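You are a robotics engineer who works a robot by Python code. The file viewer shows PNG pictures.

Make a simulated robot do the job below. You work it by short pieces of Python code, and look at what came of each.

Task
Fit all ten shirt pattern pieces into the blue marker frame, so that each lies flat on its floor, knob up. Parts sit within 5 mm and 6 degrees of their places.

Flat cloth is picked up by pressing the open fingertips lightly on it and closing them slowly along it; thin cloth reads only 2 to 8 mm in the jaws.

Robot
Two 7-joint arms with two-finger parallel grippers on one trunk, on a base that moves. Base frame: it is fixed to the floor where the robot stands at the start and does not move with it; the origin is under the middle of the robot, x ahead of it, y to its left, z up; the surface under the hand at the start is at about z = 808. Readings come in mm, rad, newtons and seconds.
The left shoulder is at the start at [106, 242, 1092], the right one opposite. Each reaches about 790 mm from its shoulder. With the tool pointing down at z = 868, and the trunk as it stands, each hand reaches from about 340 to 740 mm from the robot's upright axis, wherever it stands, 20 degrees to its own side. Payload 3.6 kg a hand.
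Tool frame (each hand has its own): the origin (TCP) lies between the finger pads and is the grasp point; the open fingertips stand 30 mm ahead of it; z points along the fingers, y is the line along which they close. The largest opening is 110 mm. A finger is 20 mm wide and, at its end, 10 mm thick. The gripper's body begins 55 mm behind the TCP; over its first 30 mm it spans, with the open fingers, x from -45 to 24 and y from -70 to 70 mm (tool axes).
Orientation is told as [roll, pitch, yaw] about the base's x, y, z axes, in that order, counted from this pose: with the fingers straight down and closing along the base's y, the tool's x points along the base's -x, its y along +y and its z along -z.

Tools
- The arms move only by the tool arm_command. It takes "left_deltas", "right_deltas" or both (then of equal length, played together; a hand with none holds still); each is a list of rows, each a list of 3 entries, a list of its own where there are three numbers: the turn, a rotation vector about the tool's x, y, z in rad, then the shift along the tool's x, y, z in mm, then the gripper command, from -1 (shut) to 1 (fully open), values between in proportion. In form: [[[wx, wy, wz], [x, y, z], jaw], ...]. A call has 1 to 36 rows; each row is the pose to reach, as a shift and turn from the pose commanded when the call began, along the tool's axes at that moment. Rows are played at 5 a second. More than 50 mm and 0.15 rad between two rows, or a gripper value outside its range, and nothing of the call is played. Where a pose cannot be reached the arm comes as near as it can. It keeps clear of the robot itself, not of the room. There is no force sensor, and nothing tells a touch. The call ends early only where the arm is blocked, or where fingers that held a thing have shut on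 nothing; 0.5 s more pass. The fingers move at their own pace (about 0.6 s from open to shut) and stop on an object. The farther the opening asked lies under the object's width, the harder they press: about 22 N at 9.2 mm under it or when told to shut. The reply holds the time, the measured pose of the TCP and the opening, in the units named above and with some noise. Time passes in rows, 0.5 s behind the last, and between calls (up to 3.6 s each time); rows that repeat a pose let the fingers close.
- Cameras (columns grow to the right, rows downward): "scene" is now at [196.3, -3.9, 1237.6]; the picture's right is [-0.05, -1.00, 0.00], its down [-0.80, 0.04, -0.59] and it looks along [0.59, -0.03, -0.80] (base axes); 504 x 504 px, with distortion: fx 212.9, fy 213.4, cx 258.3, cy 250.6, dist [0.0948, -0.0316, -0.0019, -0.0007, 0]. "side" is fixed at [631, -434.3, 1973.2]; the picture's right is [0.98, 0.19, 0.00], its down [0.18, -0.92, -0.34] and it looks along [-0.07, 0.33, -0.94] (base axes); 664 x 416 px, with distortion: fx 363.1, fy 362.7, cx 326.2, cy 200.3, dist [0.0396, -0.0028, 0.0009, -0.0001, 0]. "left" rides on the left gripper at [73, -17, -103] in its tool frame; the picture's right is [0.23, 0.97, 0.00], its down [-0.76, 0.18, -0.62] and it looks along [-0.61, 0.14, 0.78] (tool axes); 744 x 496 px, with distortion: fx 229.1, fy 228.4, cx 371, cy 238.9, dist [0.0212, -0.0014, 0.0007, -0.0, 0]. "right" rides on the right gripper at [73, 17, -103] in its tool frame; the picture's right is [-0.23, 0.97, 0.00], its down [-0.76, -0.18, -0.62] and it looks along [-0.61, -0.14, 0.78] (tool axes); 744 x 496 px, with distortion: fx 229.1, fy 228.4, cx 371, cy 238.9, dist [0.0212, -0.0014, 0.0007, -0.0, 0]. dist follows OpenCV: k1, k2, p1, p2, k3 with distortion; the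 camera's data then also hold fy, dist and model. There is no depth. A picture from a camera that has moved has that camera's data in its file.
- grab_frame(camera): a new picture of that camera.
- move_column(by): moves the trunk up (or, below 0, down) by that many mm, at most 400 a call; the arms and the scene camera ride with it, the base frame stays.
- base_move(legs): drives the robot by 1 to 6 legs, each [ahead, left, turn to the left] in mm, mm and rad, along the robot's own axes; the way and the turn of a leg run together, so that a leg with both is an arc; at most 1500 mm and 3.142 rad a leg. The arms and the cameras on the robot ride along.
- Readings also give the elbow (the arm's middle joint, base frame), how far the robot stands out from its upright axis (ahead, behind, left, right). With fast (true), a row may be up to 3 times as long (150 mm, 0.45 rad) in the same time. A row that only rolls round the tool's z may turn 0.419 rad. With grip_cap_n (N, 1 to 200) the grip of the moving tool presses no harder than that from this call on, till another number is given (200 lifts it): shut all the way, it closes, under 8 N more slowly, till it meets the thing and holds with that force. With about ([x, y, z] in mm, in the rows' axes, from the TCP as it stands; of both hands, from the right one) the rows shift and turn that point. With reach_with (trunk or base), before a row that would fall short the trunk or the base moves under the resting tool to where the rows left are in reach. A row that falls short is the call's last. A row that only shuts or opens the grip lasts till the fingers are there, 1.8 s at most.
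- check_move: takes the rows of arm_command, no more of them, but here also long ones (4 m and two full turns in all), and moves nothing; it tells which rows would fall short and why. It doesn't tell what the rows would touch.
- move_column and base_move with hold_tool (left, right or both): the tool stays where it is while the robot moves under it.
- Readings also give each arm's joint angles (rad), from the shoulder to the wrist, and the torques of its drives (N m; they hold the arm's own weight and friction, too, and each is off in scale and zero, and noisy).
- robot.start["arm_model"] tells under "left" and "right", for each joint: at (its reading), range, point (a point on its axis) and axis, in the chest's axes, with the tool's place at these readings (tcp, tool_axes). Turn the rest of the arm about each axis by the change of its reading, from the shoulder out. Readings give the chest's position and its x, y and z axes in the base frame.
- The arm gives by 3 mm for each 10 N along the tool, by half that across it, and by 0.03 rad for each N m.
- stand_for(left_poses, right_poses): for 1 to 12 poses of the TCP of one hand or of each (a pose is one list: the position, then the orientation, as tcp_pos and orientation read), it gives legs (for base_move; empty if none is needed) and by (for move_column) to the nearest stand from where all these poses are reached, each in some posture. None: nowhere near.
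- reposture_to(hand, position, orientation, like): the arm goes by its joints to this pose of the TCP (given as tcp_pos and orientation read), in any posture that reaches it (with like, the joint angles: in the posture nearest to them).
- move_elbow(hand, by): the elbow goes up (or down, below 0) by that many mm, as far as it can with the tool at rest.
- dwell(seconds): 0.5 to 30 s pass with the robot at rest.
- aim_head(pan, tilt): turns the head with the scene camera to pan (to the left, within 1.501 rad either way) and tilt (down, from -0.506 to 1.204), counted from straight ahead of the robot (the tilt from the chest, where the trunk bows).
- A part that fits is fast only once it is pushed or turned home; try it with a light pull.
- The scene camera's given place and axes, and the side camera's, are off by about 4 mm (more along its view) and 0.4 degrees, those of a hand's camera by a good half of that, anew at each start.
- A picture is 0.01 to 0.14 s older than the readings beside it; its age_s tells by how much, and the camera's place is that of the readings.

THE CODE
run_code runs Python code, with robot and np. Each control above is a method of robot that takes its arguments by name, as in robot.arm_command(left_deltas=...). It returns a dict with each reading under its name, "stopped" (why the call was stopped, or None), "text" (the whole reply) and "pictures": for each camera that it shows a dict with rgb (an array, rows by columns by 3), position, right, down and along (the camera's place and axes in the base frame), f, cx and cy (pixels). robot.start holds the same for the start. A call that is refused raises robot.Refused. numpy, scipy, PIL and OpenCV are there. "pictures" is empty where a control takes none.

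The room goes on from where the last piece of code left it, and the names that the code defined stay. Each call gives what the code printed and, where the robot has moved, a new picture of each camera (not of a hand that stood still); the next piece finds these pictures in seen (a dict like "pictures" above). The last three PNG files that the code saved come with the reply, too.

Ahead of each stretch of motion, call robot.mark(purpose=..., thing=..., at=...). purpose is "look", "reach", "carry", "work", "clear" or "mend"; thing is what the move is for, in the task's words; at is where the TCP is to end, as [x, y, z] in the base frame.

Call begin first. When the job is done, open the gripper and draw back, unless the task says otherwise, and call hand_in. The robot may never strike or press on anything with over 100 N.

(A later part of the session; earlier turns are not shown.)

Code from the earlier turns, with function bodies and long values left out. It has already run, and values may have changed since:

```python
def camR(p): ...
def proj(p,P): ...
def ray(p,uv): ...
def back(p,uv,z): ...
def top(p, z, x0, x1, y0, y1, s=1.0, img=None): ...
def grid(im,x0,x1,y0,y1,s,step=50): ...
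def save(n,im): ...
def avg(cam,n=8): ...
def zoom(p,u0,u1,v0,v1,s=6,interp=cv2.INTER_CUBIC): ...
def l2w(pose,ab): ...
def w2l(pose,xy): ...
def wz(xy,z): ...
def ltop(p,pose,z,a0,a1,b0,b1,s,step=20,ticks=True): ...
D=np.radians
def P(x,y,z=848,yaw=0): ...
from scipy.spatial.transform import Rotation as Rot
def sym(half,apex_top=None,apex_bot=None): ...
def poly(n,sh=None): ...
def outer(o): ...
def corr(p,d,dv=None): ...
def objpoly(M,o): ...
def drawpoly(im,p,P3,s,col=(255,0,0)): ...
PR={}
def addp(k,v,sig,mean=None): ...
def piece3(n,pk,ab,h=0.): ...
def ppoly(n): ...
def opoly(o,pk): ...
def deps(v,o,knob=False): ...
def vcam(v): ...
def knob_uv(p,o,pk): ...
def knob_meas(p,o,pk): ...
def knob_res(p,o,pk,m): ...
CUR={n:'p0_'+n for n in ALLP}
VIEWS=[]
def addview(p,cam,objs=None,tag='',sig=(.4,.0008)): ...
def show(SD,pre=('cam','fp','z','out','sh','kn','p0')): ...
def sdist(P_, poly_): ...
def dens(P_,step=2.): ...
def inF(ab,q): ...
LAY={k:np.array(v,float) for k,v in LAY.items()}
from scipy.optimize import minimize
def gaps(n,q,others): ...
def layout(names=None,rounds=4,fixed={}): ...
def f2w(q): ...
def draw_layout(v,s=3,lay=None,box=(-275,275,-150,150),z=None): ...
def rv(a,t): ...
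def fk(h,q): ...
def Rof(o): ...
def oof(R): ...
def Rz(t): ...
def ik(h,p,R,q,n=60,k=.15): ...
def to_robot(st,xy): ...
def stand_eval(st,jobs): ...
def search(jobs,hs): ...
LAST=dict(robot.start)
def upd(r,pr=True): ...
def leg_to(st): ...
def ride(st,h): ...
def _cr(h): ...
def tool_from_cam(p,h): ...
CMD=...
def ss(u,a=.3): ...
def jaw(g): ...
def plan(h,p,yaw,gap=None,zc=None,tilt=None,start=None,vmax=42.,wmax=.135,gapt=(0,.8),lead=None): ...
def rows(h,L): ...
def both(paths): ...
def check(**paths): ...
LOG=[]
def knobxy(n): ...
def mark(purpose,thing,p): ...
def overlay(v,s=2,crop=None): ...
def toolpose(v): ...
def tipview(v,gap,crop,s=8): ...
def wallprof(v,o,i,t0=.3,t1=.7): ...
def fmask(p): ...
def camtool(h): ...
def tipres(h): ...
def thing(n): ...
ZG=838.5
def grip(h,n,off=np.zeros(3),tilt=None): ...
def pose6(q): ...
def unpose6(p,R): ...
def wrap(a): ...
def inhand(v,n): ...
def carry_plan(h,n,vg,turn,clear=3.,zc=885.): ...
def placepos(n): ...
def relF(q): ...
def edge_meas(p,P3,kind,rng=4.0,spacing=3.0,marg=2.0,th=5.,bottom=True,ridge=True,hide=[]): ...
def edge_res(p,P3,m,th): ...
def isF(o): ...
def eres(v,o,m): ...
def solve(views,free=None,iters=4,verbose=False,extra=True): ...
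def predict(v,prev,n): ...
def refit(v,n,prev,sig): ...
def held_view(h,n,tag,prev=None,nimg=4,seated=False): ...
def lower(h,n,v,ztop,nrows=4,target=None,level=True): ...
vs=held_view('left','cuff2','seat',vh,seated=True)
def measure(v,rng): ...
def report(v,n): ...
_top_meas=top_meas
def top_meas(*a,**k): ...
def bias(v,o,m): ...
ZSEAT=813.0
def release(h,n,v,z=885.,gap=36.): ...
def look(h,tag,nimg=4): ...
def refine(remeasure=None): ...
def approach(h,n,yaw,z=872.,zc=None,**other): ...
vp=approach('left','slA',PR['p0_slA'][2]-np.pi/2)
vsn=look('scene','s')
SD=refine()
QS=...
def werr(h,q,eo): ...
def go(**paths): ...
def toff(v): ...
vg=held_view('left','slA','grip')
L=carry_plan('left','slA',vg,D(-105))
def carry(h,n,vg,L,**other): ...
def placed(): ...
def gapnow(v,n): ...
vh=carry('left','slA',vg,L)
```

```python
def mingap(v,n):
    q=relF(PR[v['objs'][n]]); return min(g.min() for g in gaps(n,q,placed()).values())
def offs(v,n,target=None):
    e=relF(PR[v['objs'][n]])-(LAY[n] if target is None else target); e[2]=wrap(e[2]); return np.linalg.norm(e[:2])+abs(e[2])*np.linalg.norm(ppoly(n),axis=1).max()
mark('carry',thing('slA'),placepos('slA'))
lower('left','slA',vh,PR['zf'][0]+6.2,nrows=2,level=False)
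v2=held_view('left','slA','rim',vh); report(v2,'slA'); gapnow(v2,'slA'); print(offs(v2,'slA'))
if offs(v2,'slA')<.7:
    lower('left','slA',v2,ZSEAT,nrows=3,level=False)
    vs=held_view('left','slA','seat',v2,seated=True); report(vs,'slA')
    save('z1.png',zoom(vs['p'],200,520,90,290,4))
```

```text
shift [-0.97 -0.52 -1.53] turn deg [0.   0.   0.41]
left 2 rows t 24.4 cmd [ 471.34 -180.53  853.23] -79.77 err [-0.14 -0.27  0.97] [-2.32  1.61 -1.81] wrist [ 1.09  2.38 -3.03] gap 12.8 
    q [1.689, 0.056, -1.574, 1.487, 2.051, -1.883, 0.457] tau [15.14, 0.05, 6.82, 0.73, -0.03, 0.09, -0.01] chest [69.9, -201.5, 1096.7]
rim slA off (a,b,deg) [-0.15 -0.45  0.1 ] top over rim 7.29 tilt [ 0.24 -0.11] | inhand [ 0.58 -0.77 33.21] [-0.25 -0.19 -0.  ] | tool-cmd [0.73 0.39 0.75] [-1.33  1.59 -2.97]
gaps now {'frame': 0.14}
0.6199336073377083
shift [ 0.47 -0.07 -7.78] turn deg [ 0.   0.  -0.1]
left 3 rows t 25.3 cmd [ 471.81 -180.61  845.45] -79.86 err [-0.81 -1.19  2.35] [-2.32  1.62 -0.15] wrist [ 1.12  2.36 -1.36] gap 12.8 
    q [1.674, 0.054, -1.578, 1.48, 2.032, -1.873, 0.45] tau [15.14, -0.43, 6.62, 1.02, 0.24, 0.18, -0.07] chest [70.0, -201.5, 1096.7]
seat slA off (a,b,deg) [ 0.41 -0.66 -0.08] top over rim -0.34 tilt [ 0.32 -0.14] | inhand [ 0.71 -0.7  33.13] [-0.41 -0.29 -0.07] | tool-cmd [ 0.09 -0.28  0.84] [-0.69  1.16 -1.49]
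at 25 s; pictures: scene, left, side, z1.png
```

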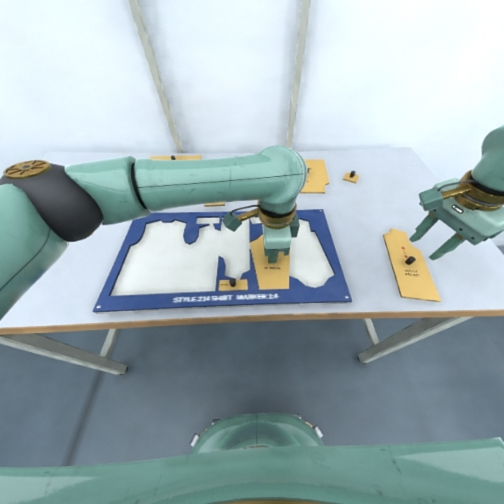

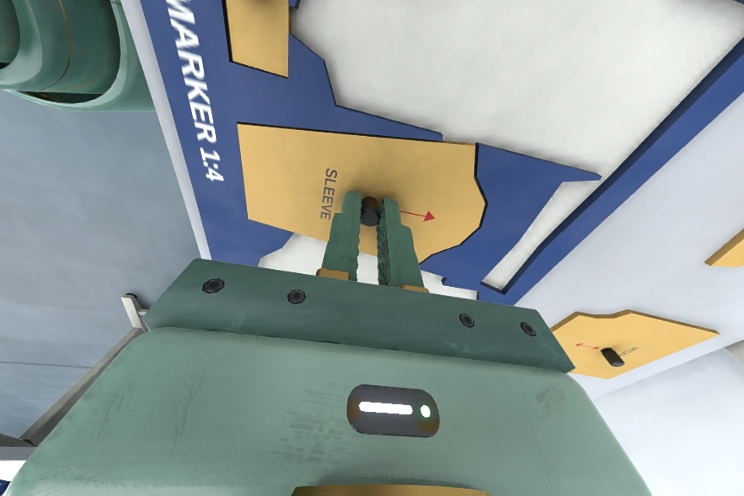

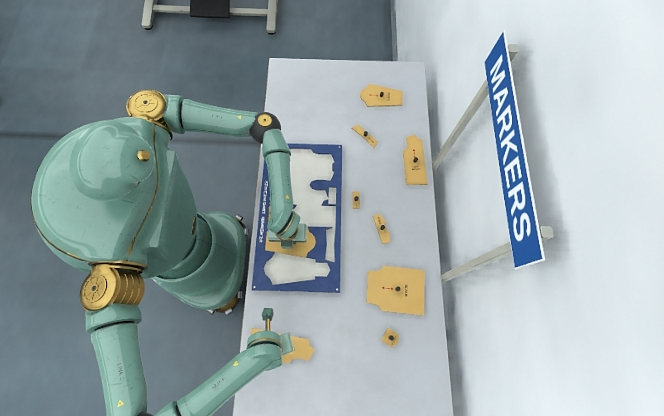

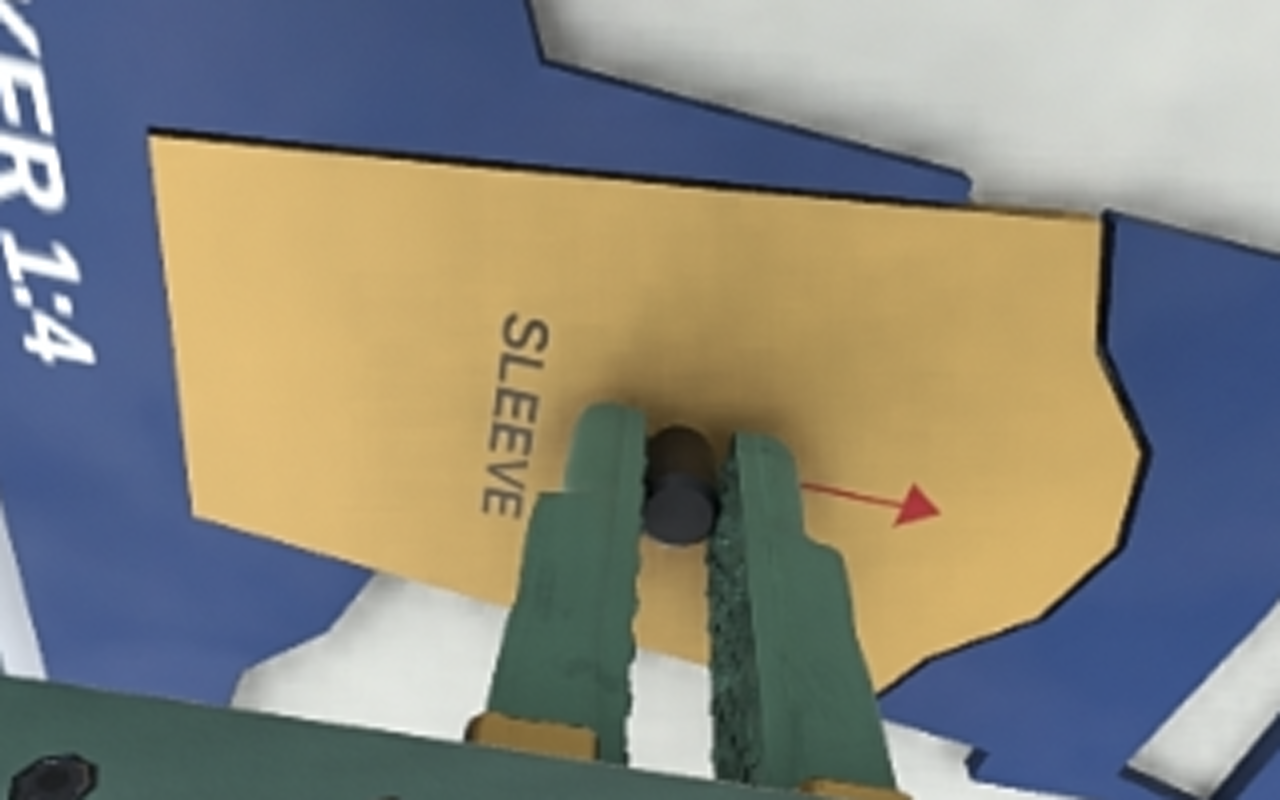

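```python
def from_robot(xyz):
    st=LAST['robot x, y, heading']; return Rz(st[2])@np.array(xyz,float)+[st[0],st[1],0]
def release(h,n,v,to=None,yaw=None,z=885.,gap=36.,zc=None):
    c=dict(CMD[h],gap=26.)
    L=[c]+(plan(h,np.r_[c['p'][:2],z],c['yaw'],gap=gap,start=c) if to is None else plan(h,to,yaw,gap=gap,start=c,zc=zc or to[2],lead=3.))
    mark('clear',thing(n),L[-1]['p']); go(**{h:L})
    addp('p1_'+n,PR[v['objs'][n]][:3],[.7,.7,.01]); CUR[n]='p1_'+n
lower('left','slA',vs,PR[vs['objs']['slA']][3],nrows=1,target=LAY['slA']+[-.4,0,0],level=False)
vs2=held_view('left','slA','seat',vs,seated=True); report(vs2,'slA')
release('left','slA',vs2,to=from_robot([520,480,930]),yaw=LAST['robot x, y, heading'][2]+D(45))
vp=look('right','pre_rf')
grip('right','rf',toff(vp)*[.5,.5,0])
vg=held_view('right','rf','grip'); report(vg,'rf')
L=carry_plan('right','rf',vg,D(189)); check(right=L);
```

```text
shift [0.52 0.91 0.  ] turn deg [0.   0.   0.08]
left 1 rows t 25.8 cmd [ 472.33 -179.7   845.45] -79.79 err [-0.83  0.5   1.15] [-1.97 -0.35 -1.47] wrist [-1.06  2.76 -2.82] gap 12.8 
    q [1.672, 0.056, -1.578, 1.48, 2.03, -1.873, 0.449] tau [14.26, 0.05, 5.95, 0.64, 0.09, 0.16, 0.0] chest [69.8, -201.5, 1096.8]
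seat slA off (a,b,deg) [-0.26 -0.24 -0.04] top over rim -0.22 tilt [ 0.03 -0.31] | inhand [ 0.53 -0.69 32.92] [-0.4   0.03 -0.18] | tool-cmd [-0.13 -0.26  0.74] [-1.4   2.16 -2.39]
left 25 rows t 31.4 cmd [410.23 351.11 930.  ] 55.26 err [-0.93  0.59 -0.6 ] [-7.14  3.74 -1.39] wrist [ 9.7  -4.66  0.96] gap 34.9 
    q [2.068, 1.23, -1.82, 1.484, 2.281, -1.916, 1.644] tau [10.42, -3.19, 6.9, -0.48, -0.02, 0.09, -0.02] chest [69.8, -201.1, 1096.5]
pre_rf tool-cmd [1.03 0.89 0.53] [-5.32  2.61 -2.49]
right 5 rows t 33.3 cmd [ 507.07 -497.18  838.5 ] -60.0 err [ 0.13 -0.22 -0.2 ] [-0.87 -0.5   1.2 ] wrist [-1.15  0.46 -1.16] gap 13.1 
    q [1.944, 1.248, -1.934, 1.957, -2.094, 1.592, -1.677] tau [7.41, -0.42, 8.39, -0.48, 0.03, -0.02, 0.09] chest [69.8, -201.2, 1096.5]
grip rf off (a,b,deg) [406.46 -73.63 170.64] top over rim -8.85 tilt [-0.07  0.03] | inhand [ 0.38 -0.1  34.86] [-29.68   0.15  -0.03] | tool-cmd [ 0.28 -0.03  1.01] [-1.29 -1.02  0.69]
31 rows: right hand would fall short: row 18, 19, 20, 21, 22, 23, 24, 25, 26, 27, 28, 29, 30, 31 (row 18: joint 7 at its end (1 is at the shoulder); short by 12.0 mm and 0.087 rad; another posture of the arm reaches the last pose; with reach_with the robot looks for a place from which the rows are in reach)
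at 33 s; pictures: scene, right, left, side
```

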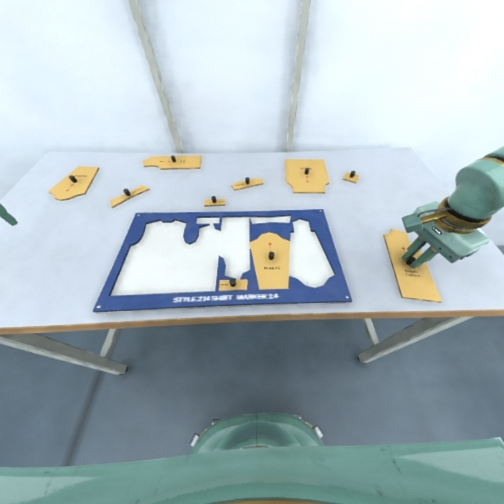

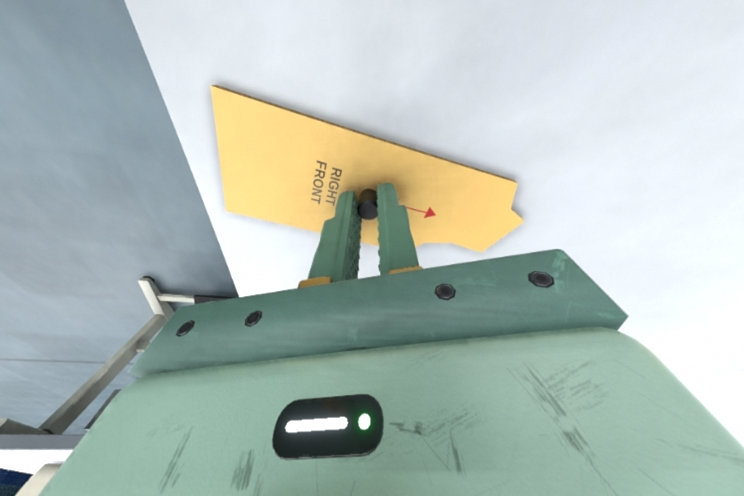

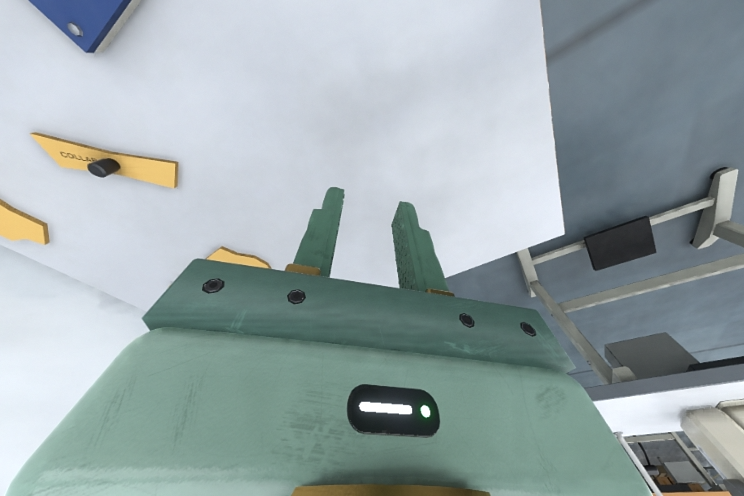

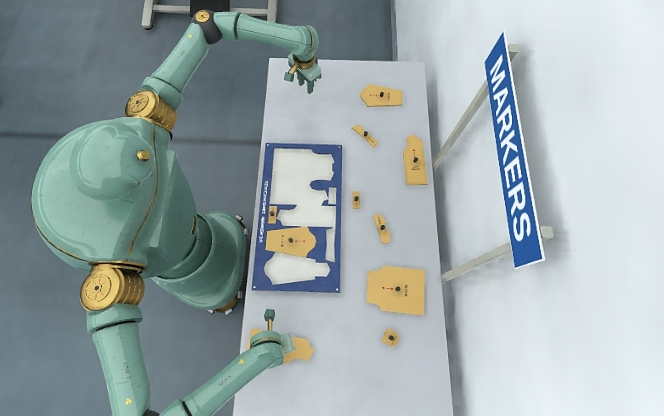

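```python
L=carry_plan('right','rf',vg,D(-171)); check(right=L);
def simpath(h,L,q=None,st=None):
    st=np.array(LAST['robot x, y, heading'] if st is None else st); q=np.array(LAST[h+'_joint angles'] if q is None else q); out=[]
    for w in L:
        q,e,pts=ik(h,np.r_[to_robot(st,w['p']),w['p'][2]],Rz(-st[2])@w['R'],q,n=12,k=.02); out.append(np.r_[q,e])
    return np.array(out)
print(simpath('right',L)[[0,10,20,-1]])
for w in L[-7:]: print(w['p'],np.degrees(w['yaw']))
look('left','park'); look('scene','s'); SD=refine(); show(SD,('cam','sh_fr','z','th')); refit(vg,'rf',None,None); report(vg,'rf'); print({n:q-LAY[n] for n,q in placed().items()})
```

```text
29 rows: every row is in reach
[[ 1.95  1.25 -1.93  1.95 -2.09  1.6  -1.7   0.  ]
 [ 1.88  0.9  -1.71  1.95 -2.12  1.78 -0.4   0.  ]
 [ 1.73  0.34 -1.52  1.6  -2.28  1.95  1.04  0.  ]
 [ 1.65  0.04 -1.48  1.27 -2.38  1.95  1.64  0.  ]]
[ 510.31 -137.09  885.  ] -208.62339198193015
[ 510.47 -118.84  885.  ] -216.1584613272752
[ 510.62 -101.71  885.  ] -223.2266413150174
[510.73 -90.08 882.23] -228.02677255784235
[510.78 -84.38 871.81] -230.3801129303531
[510.79 -83.75 860.23] -230.64102112176045
[510.79 -83.75 856.36] -230.64102112176045
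park tool-cmd [-0.89  1.    0.34] [-6.81  3.84 -3.64]
n 17294 mad 0.099
cam_left [ 0.81 -2.81 -3.11 -1.83  3.51  0.35] +- [0.16 0.22 0.23 0.46 0.52 0.58]
cam_right [ 2.19 -0.1   4.95 -2.51 -4.31 -3.9 ] +- [0.2  0.29 0.32 0.99 0.91 0.86]
cam_scene [ 0.97 -0.06  3.99 -1.59 -1.14 -5.98] +- [0.39 0.41 0.39 0.73 0.74 0.74]
cam_side [ 2.73 -0.08 -2.89  0.09  5.96 -4.35] +- [2.14 1.83 1.05 1.37 1.7  0.91]
sh_front [-35.17 -90.07  38.87 -90.19  38.85  41.03  25.91  50.44  19.93  69.53  21.65  97.44 -12.56 109.14 -18.9   93.39 -35.46  85.26] +- 
th [4.62 5.9 ] +- [0.08 0.06]
zf [813.48] +- [0.15]
zp [804.61] +- [0.15]
zq [812.51] +- [0.28]
grip rf off (a,b,deg) [406.56 -73.69 170.64] top over rim -8.84 tilt [-0.06  0.03] | inhand [ 0.41  0.06 34.95] [-29.67   0.13  -0.03] | tool-cmd [ 0.27 -0.03  1.09] [-1.25 -1.07  0.68]
{'slA': array([-0.24, -0.2 , -0.  ]), 'cuff2': array([ 0.31,  0.43, -0.01])}
at 33 s; pictures: scene, side
```

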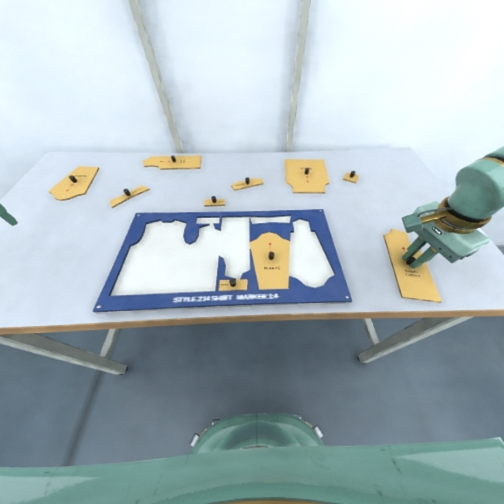

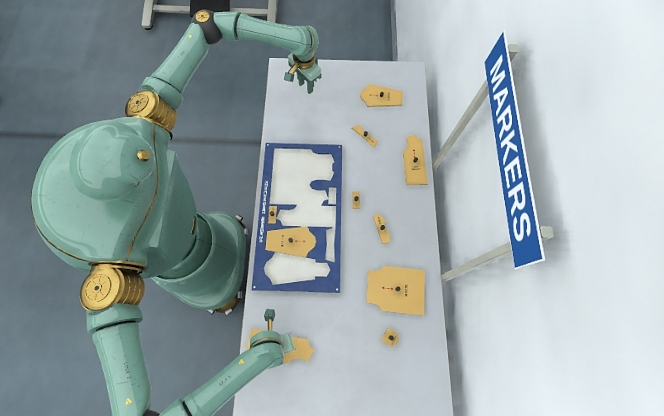

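```python
ZSEAT=812.4
L=carry_plan('right','rf',vg,D(-171),clear=2.5)
vh=carry('right','rf',vg,L)
layout(rounds=2)
def target(n,bias=(0,0)):
    oth={**LAY,**placed()}
    def cost(x):
        g=gaps(n,LAY[n]+x*[1,1,.01],oth); return np.log(sum(np.exp(-v/.3).sum() for v in g.values()))+.3*x@x
    x=minimize(cost,np.zeros(3),method='BFGS').x*[1,1,.01]+np.r_[bias,0]; print('target off',x*[1,1,57.3],{k:round(float(v.min()),2) for k,v in gaps(n,LAY[n]+x,oth).items() if v.min()<5}); return LAY[n]+x
T=target('rf'); report(vg,'rf'); report(vh,'rf'); gapnow(vh,'rf')
save('z1.png',overlay(vh,2,(0,744,0,400)))
```

```text
right 29 rows t 39.6 cmd [510.99 -83.39 855.93] -230.64 err [-1.19 -0.61  1.97] [3.22 3.95 6.33] wrist [ 6.26 -3.53 -4.46] gap 13.1 
    q [1.662, 0.04, -1.497, 1.267, -2.358, 1.932, 1.653] tau [11.91, -0.64, 7.96, 0.78, 0.0, -0.1, 0.1] chest [69.9, -201.8, 1096.3]
hover rf off (a,b,deg) [ 0.69 -0.46  0.37] top over rim 7.90 tilt [0.48 0.27] | inhand [ 0.76  0.06 34.78] [-29.64  -0.25   0.03] | tool-cmd [-0.45 -0.56  0.24] [3.18 4.77 6.66]
n 18198 mad 0.101
back [-171.65  -22.72] {'frame': np.float64(0.2), 'yoke': np.float64(0.6), 'lf': np.float64(1.0)}
yoke [-171.65   91.71] {'frame': np.float64(0.2), 'back': np.float64(0.6)}
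lf [-62.53 -15.51] {'frame': np.float64(0.2), 'back': np.float64(1.0), 'rf': np.float64(0.7), 'cuff1': np.float64(0.9)}
rf [12.55 29.48] {'frame': np.float64(0.3), 'lf': np.float64(0.7), 'cuff2': np.float64(0.8), 'slA': np.float64(1.1), 'collar': np.float64(1.1)}
cuff1 [-63.7  106.99] {'frame': np.float64(0.6), 'lf': np.float64(1.0)}
cuff2 [ 11.34 -92.96] {'frame': np.float64(0.5), 'rf': np.float64(1.0)}
slA [100.36 -25.48] {'frame': np.float64(0.6), 'rf': np.float64(1.0), 'slB': np.float64(0.9)}
slB [189.13 -22.35] {'frame': np.float64(0.3), 'slA': np.float64(0.9), 'pocket': np.float64(1.0)}
collar [107.2  104.53] {'frame': np.float64(0.6), 'rf': np.float64(1.0)}
pocket [189.44  79.82] {'frame': np.float64(0.7), 'slB': np.float64(1.0)}
target off [ 0.    0.03 -0.05] {'frame': 0.33, 'lf': 0.74, 'cuff2': 0.41, 'slA': 0.68, 'collar': 0.98}
grip rf off (a,b,deg) [406.4  -73.41 170.67] top over rim -8.73 tilt [-0.06  0.03] | inhand [ 0.52  0.05 35.  ] [-29.65   0.14  -0.02] | tool-cmd [ 0.27 -0.04  1.14] [-1.27 -1.02  0.68]
hover rf off (a,b,deg) [ 0.44 -0.3   0.33] top over rim 7.92 tilt [0.5  0.26] | inhand [ 0.88  0.07 34.83] [-29.66  -0.24  -0.  ] | tool-cmd [-0.65 -0.33  0.19] [3.75 5.25 6.09]
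gaps now {'frame': -0.74, 'slA': 0.23, 'cuff2': 0.17}
at 40 s; pictures: scene, right, side, z1.png
```

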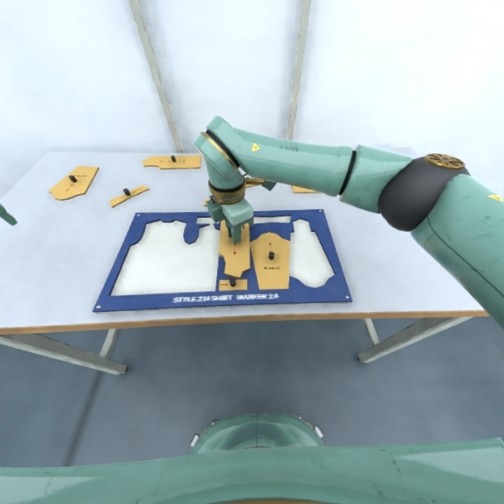

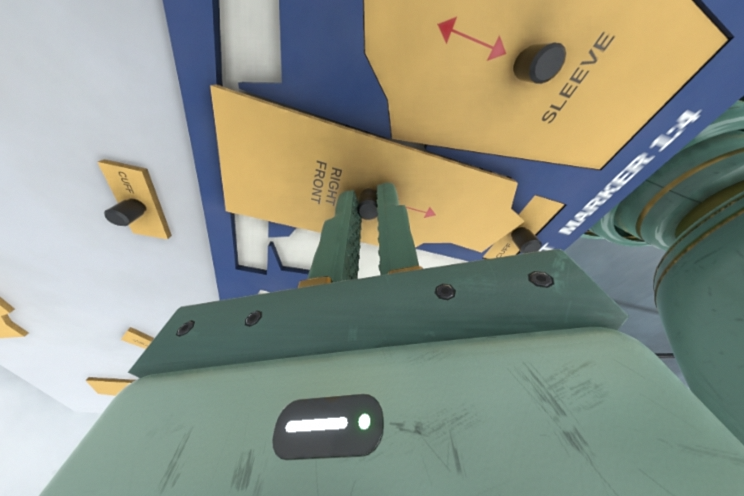

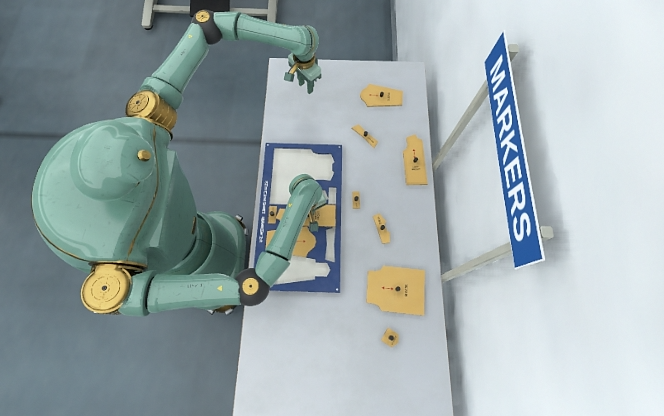

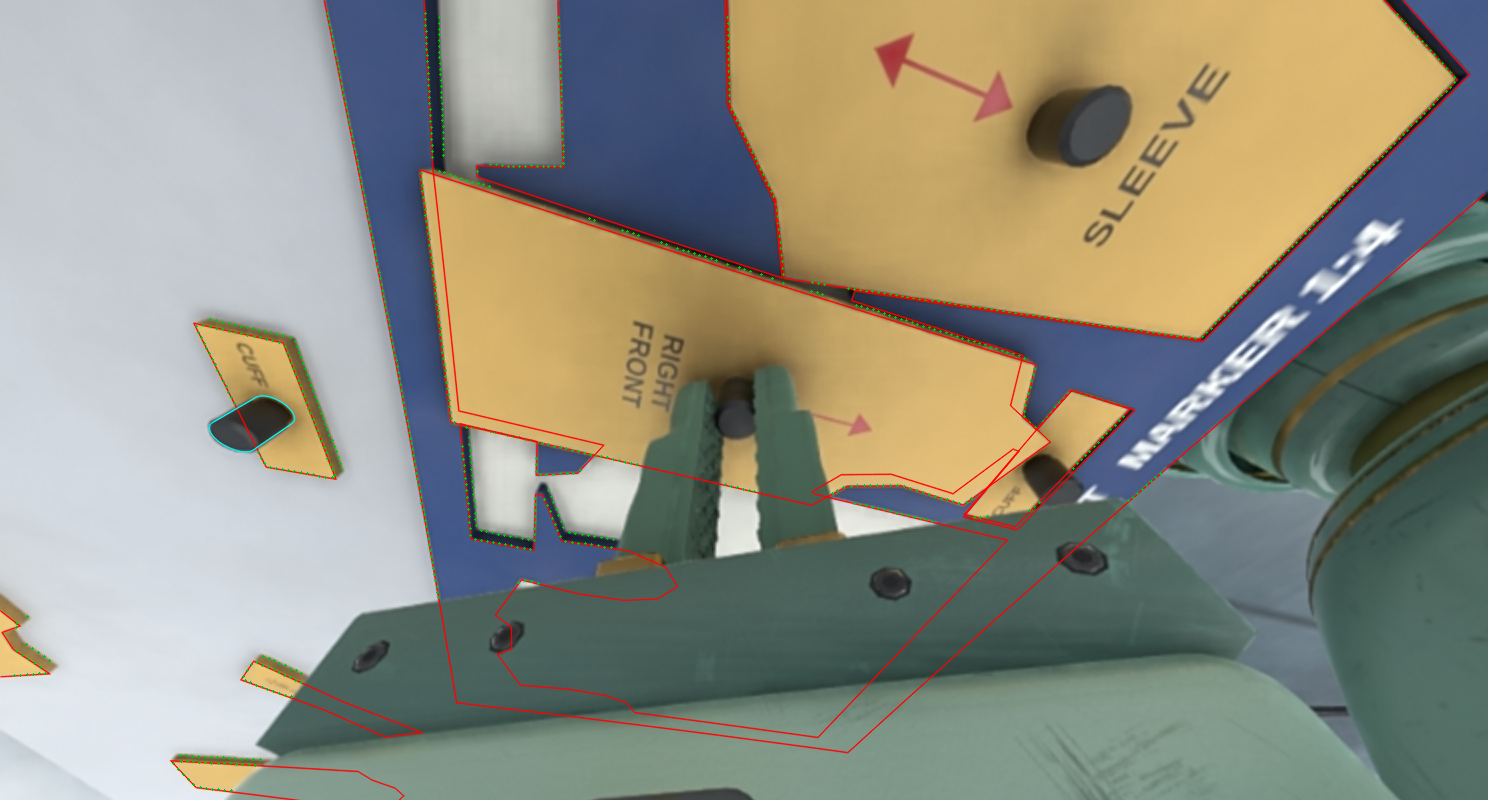

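```python
def setin(h,n,v,T,thr=.65,maxfix=2):
    mark('carry',thing(n),placepos(n)); k=0
    while offs(v,n,T)>thr:
        if k>=maxfix: print('still off',offs(v,n,T)); return v
        q=PR[v['objs'][n]]; drop=np.abs(ppoly(n)@q[4:]).max()
        lower(h,n,v,min(q[3],max(q[3]-1.3,PR['zf'][0]+5.2+drop)),nrows=1,target=T,level=False); k+=1
        v=held_view(h,n,'rim',v); report(v,n); gapnow(v,n); print('offs',offs(v,n,T))
    lower(h,n,v,ZSEAT,nrows=3,target=T,level=False)
    v=held_view(h,n,'seat',v,seated=True); report(v,n)
    save('z1.png',zoom(v['p'],170,570,50,300,3.5)); return v
vs=setin('right','rf',vh,T)
```

```text
shift [ 0.25  0.49 -1.3 ] turn deg [ 0.    0.   -0.37]
right 1 rows t 40.3 cmd [511.24 -82.9  854.63] -231.02 err [ 0.06  0.3  -0.13] [3.7  8.15 1.88] wrist [10.26 -3.13 -0.17] gap 13.1 
    q [1.656, 0.035, -1.497, 1.258, -2.358, 1.93, 1.66] tau [11.65, -0.05, 8.07, 1.45, -0.11, -0.08, 0.15] chest [69.9, -201.8, 1096.3]
rim rf off (a,b,deg) [ 0.24  1.02 -0.2 ] top over rim 6.75 tilt [0.6  0.38] | inhand [ 0.95  0.07 34.8 ] [-29.63  -0.37   0.03] | tool-cmd [ 0.37 -0.32  0.29] [3.09 6.61 3.  ]
gaps now {'frame': -0.64, 'slA': 0.32, 'cuff2': 1.37}
offs 1.2983257094074572
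shift [-1.02  0.07 -0.58] turn deg [0.   0.   0.15]
right 1 rows t 40.7 cmd [510.23 -82.82 854.05] -230.87 err [0.37 1.72 0.05] [ 3.68  8.15 -0.69] wrist [10.27 -3.18  2.43] gap 13.1 
    q [1.656, 0.031, -1.497, 1.257, -2.36, 1.93, 1.66] tau [12.04, -0.81, 7.59, 0.64, -0.01, 0.04, 0.14] chest [69.9, -201.7, 1096.3]
rim rf off (a,b,deg) [-0.81  0.14 -0.19] top over rim 5.84 tilt [0.53 0.36] | inhand [ 0.9   0.09 34.8 ] [-29.63  -0.29   0.01] | tool-cmd [ 0.39  0.46 -0.04] [3.07 6.62 0.49]
gaps now {'frame': -0.58, 'slA': 1.49, 'cuff2': 0.49}
offs 1.0956593895424076
still off 1.0956593895424076
at 41 s; pictures: scene, side
```

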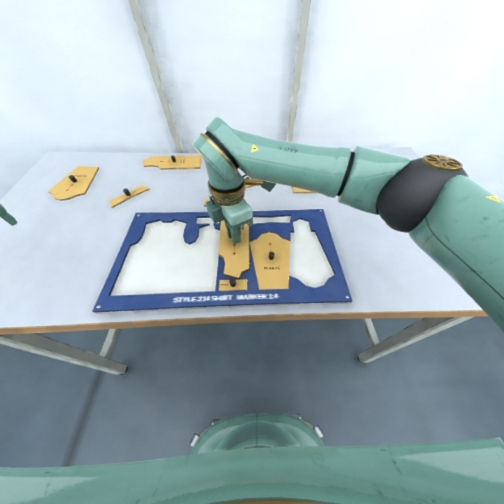

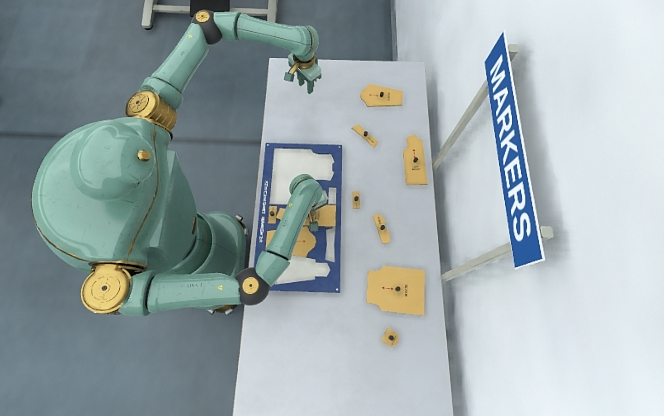

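```python
v=vs
lower('right','rf',v,PR['zf'][0]+4.2,nrows=2,target=T,level=False)
v=held_view('right','rf','rim',v); report(v,'rf'); gapnow(v,'rf'); print(offs(v,'rf',T))
if mingap(v,'rf')>-.2:
    lower('right','rf',v,ZSEAT,nrows=2,target=(T+relF(PR[v['objs']['rf']])*[1,1,0]+[0,0,T[2]])/2,level=False)
    vs=held_view('right','rf','seat',v,seated=True); report(vs,'rf'); v=vs
save('z1.png',zoom(v['p'],170,570,50,300,3.5))
```

```text
shift [ 0.02 -0.82 -1.64] turn deg [0.   0.   0.15]
right 2 rows t 41.4 cmd [510.25 -83.64 852.41] -230.73 err [-0.35  0.24  0.39] [ 3.67  8.15 -3.22] wrist [10.25 -3.15  4.92] gap 13.1 
    q [1.655, 0.037, -1.499, 1.26, -2.36, 1.927, 1.662] tau [11.45, -0.04, 7.81, 0.86, 0.04, -0.1, 0.12] chest [69.9, -201.7, 1096.3]
rim rf off (a,b,deg) [-0.    0.09 -0.14] top over rim 4.66 tilt [0.55 0.41] | inhand [ 0.89  0.04 34.82] [-29.6   -0.29   0.06] | tool-cmd [0.43 0.43 0.45] [ 3.31  6.86 -1.63]
gaps now {'frame': 0.27, 'slA': 0.69, 'cuff2': 0.45}
0.2416109298201859
shift [-0.03 -0.01 -5.63] turn deg [0.   0.   0.09]
right 2 rows t 42.2 cmd [510.22 -83.65 846.78] -230.63 err [-2.02 -1.85  0.42] [ 4.01  4.57 -2.87] wrist [ 7.44 -4.51  5.16] gap 13.1 
    q [1.644, 0.038, -1.503, 1.265, -2.365, 1.916, 1.669] tau [10.8, 0.0, 7.6, 1.16, 0.1, 0.18, 0.13] chest [69.9, -201.7, 1096.3]
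seat rf off (a,b,deg) [ 0.06 -0.61 -0.2 ] top over rim -0.73 tilt [0.29 0.  ] | inhand [ 0.68  0.03 34.8 ] [-29.68  -0.07  -0.23] | tool-cmd [-0.17  0.09  0.65] [ 3.17  4.7  -2.91]
at 42 s; pictures: scene, right, side, z1.png
```

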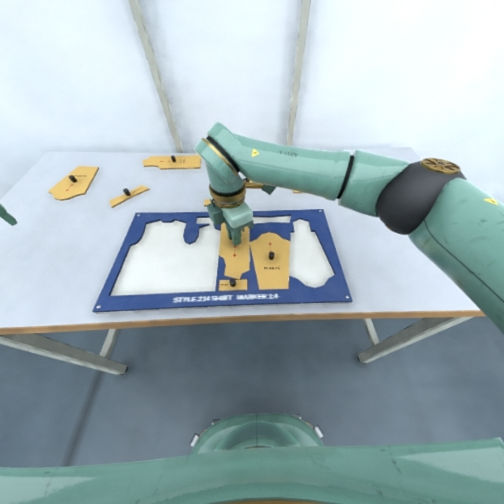

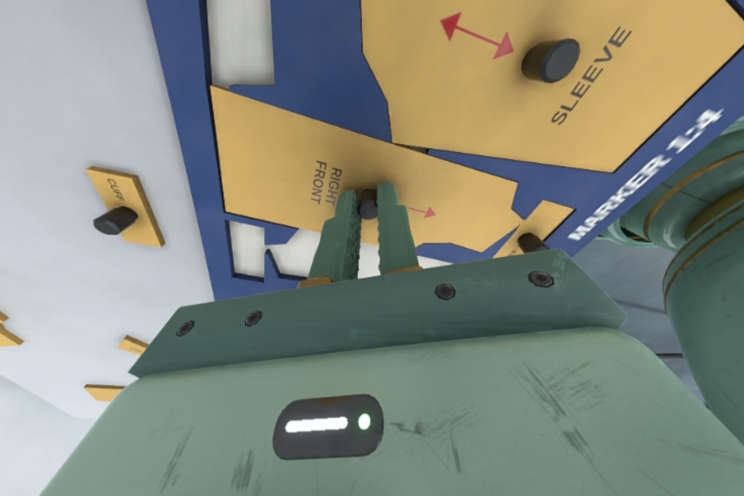

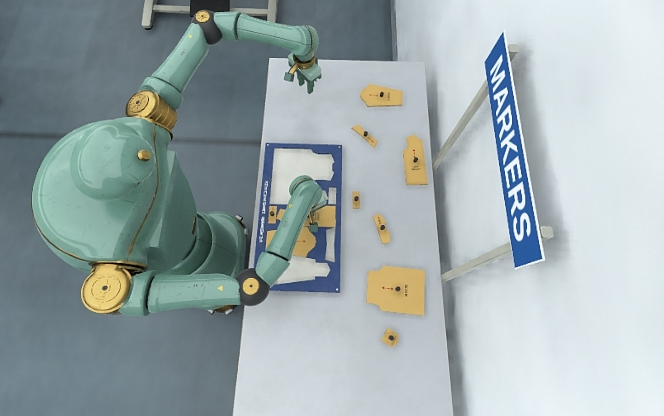

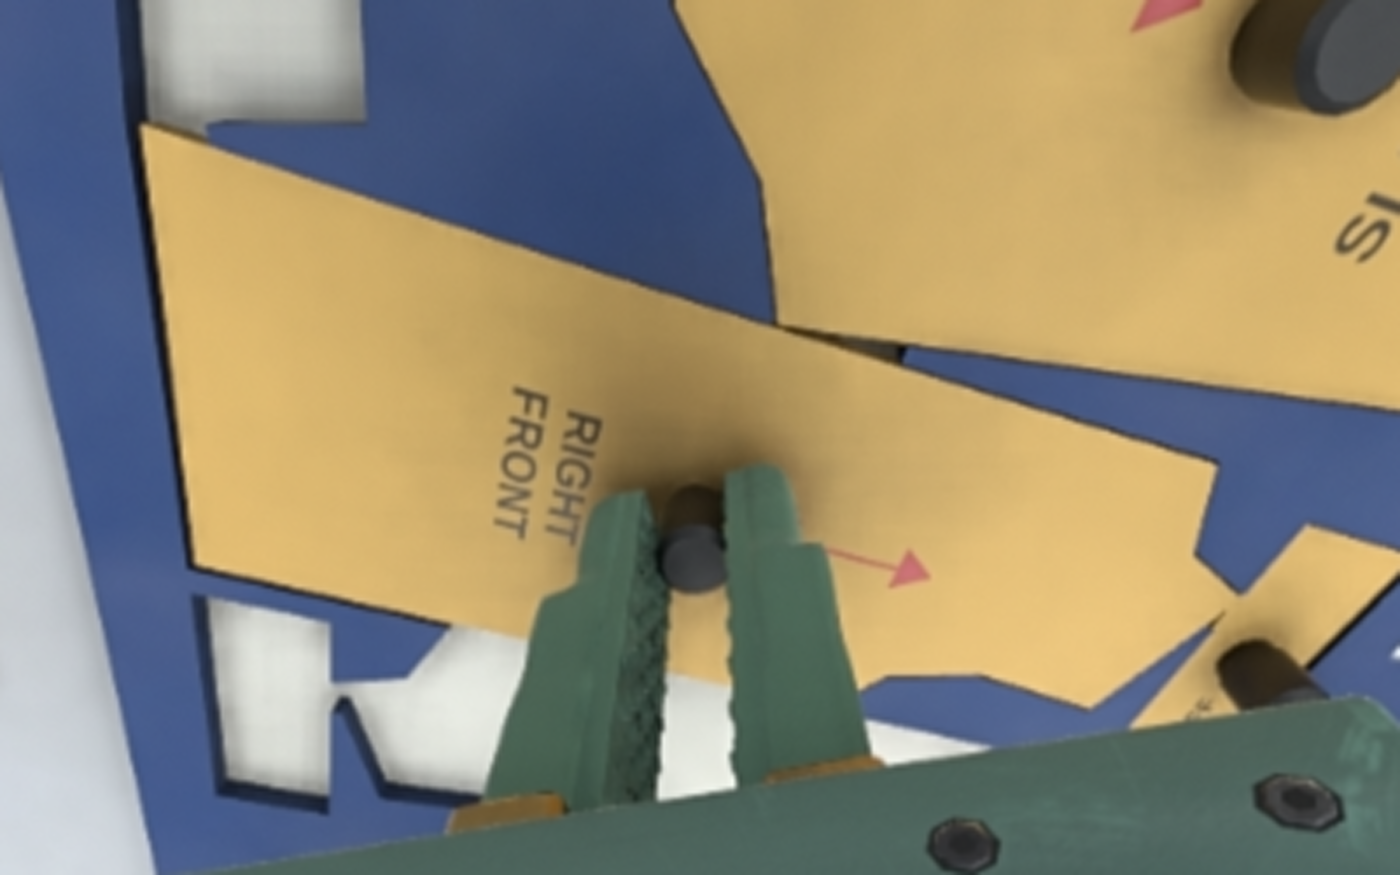

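```python
release('right','rf',vs)
def drive(st,h,n):
    old=np.array(LAST['robot x, y, heading']); leg=leg_to(st); print('leg',leg)
    mark('reach',thing(n),ride(st,h)); r=upd(robot.base_move(legs=[leg])); new=np.array(r['robot x, y, heading'])
    if r['stopped']: print(r['text'])
    for hh in CMD:
        c=CMD[hh]; dt=new[2]-old[2]; e=[l for l in LOG if l[0]==hh][-1]
        c['p']=Rz(new[2])@np.r_[to_robot(old,c['p']),c['p'][2]]+[new[0],new[1],0]; c['R']=Rz(dt)@c['R']; c['yaw']+=dt
        v=look(hh,'drive'); t,R=toolpose(v); w=Rot.from_matrix(R@c['R'].T).as_rotvec()[2]-e[3][2]
        c['p'][:2]=(t-.4*Rz(dt)@e[2])[:2]; c['R']=Rz(w*.7)@c['R']; c['yaw']+=w*.7
    look('scene','drive')
ST2=np.array([80,-220,D(30)])
drive(ST2,'right','back')
SD=refine(VIEWS[-8:]); show(SD,('cam','z','th','fp','p0_back','dv%d'%(len(VIEWS)-1),'dv%d'%(len(VIEWS)-2),'dv%d'%(len(VIEWS)-3)))
print({n:(q-LAY[n])[:2] for n,q in placed().items()})
yawb=PR['p0_back'][2]-np.pi/2-2*np.pi
L=plan('right',np.r_[knobxy('back'),872],yawb,gap=36); check(right=L); Q=simpath('right',L); print(Q[-1])
L2=plan('right',placepos('back'),yawb+D(184),zc=885,start=dict(L[-1],p=L[-1]['p']-[0,0,33])); print(len(L2),simpath('right',L2,Q[-1,:7])[[0,10,20,-1]])
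```

```text
right 5 rows t 43.8 cmd [510.22 -83.65 885.  ] -230.63 err [ 0.88 -0.55 -0.5 ] [ 2.74  6.12 -2.86] wrist [ 7.8  -2.5   4.48] gap 35.0 
    q [1.719, 0.04, -1.487, 1.274, -2.328, 1.977, 1.646] tau [11.56, -0.1, 7.83, 0.95, -0.01, 0.04, 0.12] chest [69.9, -201.7, 1096.3]
leg [88.44033857537096, -39.049608525913044, 0.3445987755982988]
stopped: None t 46.0 base [79.2, -224.5, 0.515] chest [155.9, -180.9, 1096.2]
  left [292.6, 453.4, 929.6] [0.0, 0.008, 1.299] gap 34.9 q [2.072, 1.23, -1.82, 1.487, 2.279, -1.916, 1.646]
  right [532.9, 75.4, 884.8] [0.004, -0.003, 2.592] gap 35.0 q [1.721, 0.04, -1.489, 1.272, -2.328, 1.979, 1.644]
drive tool-cmd [-2.78  4.56  0.58] [-5.95  1.66 -3.42]
drive tool-cmd [-0.28  4.04  0.72] [-0.42  4.84 -0.86]
n 23577 mad 0.106
cam_left [ 0.78 -3.06 -3.18 -1.9   3.78  0.28] +- [0.15 0.19 0.2  0.44 0.49 0.54]
cam_right [ 1.89 -0.33  4.57 -2.57 -3.16 -4.07] +- [0.15 0.19 0.22 0.54 0.59 0.6 ]
cam_scene [ 1.17  0.29  4.05 -1.27 -1.55 -5.94] +- [0.35 0.36 0.36 0.66 0.68 0.68]
cam_side [ 2.36  0.08 -2.5   0.32  6.1  -4.36] +- [2.13 1.81 0.99 1.35 1.69 0.88]
dv29 [ 0.02 -0.58 -0.06 -0.57  0.13 -0.93] +- [0.51 0.45 0.48 1.16 1.02 1.08]
dv30 [ 0.16 -0.26  1.37 -0.49  1.14  1.17] +- [0.24 0.21 0.19 0.57 0.68 0.49]
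dv31 [ 0.08 -0.27 -0.19  0.27 -0.33 -0.12] +- [0.37 0.38 0.37 0.72 0.81 0.7 ]
fp [479.55 -76.34   9.72] +- [0.15 0.14 0.03]
p0_back [ 835.93 -261.73  185.75] +- [0.94 0.31 0.08]
th [4.71 5.82] +- [0.06 0.05]
zf [813.28] +- [0.1]
zp [804.52] +- [0.1]
zq [812.73] +- [0.11]
{'rf': array([ 0.43, -0.23]), 'slA': array([-0.46,  0.24]), 'cuff2': array([0.3 , 0.36])}
16 rows: every row is in reach
[ 1.71  0.76 -1.47  0.97 -2.25  1.89  1.59  0.  ]
31 [[ 1.65  0.75 -1.45  0.95 -2.24  1.82  1.61  0.  ]
 [ 1.78  0.73 -1.57  1.51 -2.2   1.88  1.16  0.  ]
 [ 1.85  0.31 -1.67  1.64 -2.1   1.79  0.43  0.  ]
 [ 1.81 -0.11 -1.75  1.41 -2.04  1.66 -0.22  0.  ]]
at 46 s; pictures: scene, right, left, side
```

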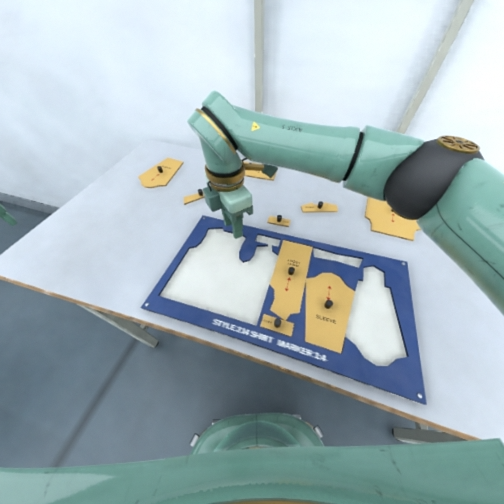

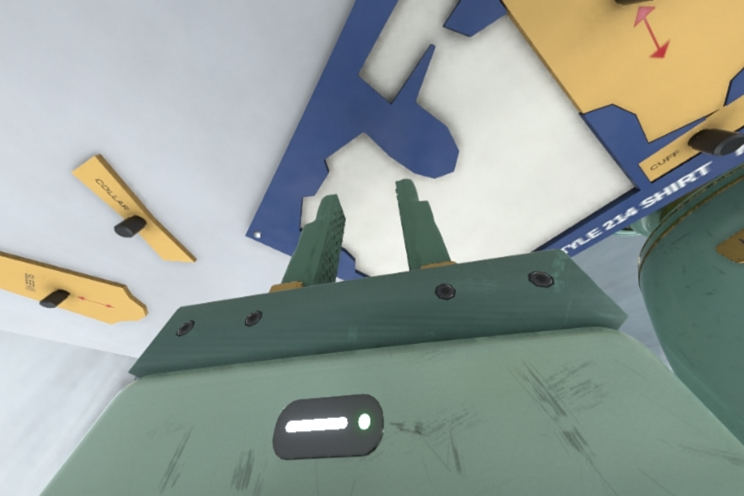

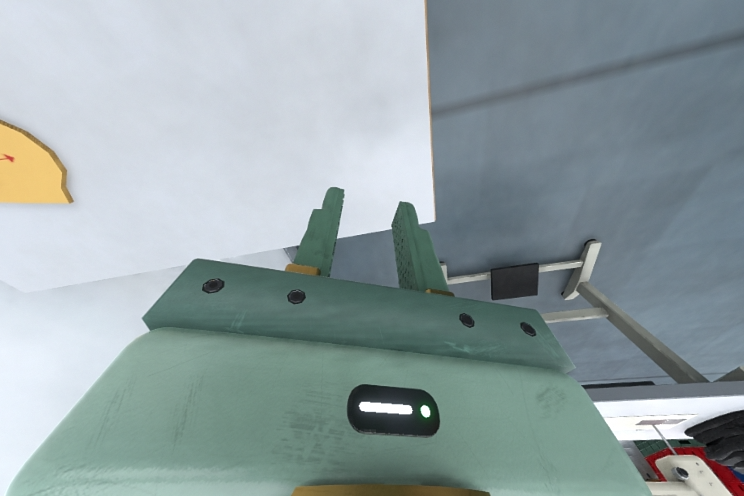

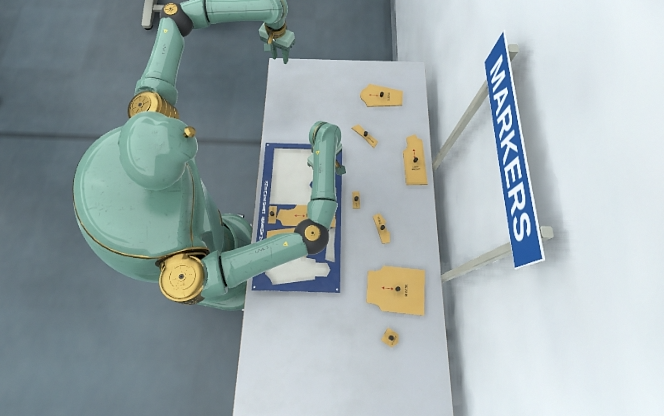

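```python
print([(i,v['cam'],v['tag']) for i,v in enumerate(VIEWS)])
sc=[v for v in VIEWS if v['cam']=='scene']
def tv(v,z,box,s=3):
    return grid(top(vcam(v),z,*box,s),*box,s,step=20)
ims=[]
for z in(810,1000):
    ims.append(np.hstack([tv(v,z,(840,980,120,260),2.6) for v in (sc[0],sc[2],sc[-1],VIEWS[1])]))
for z in(1000,):
    ims.append(np.hstack([tv(v,z,(900,1040,-270,-130),2.6) for v in (sc[0],sc[2],sc[-1],VIEWS[1])]))
save('z1.png',np.vstack(ims))
save('z2.png',zoom(seen['side'],380,600,10,310,3.5))
```

```text
[(0, 'scene', 'start'), (1, 'side', 'start'), (2, 'left', 'start'), (3, 'right', 'start'), (4, 'scene', 'st1'), (5, 'left', 'st1'), (6, 'right', 'st1'), (7, 'left', 'pre1'), (8, 'right', 'pre1'), (9, 'scene', 'pre1'), (10, 'left', 'grip'), (11, 'left', 'hover'), (12, 'left', 'seat'), (13, 'left', 'pre_slA'), (14, 'scene', 's'), (15, 'left', 'grip'), (16, 'left', 'hover'), (17, 'left', 'rim'), (18, 'left', 'seat'), (19, 'left', 'seat'), (20, 'right', 'pre_rf'), (21, 'right', 'grip'), (22, 'left', 'park'), (23, 'scene', 's'), (24, 'right', 'hover'), (25, 'right', 'rim'), (26, 'right', 'rim'), (27, 'right', 'rim'), (28, 'right', 'seat'), (29, 'left', 'drive'), (30, 'right', 'drive'), (31, 'scene', 'drive')]
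at 46 s; pictures: z1.png, z2.png
```

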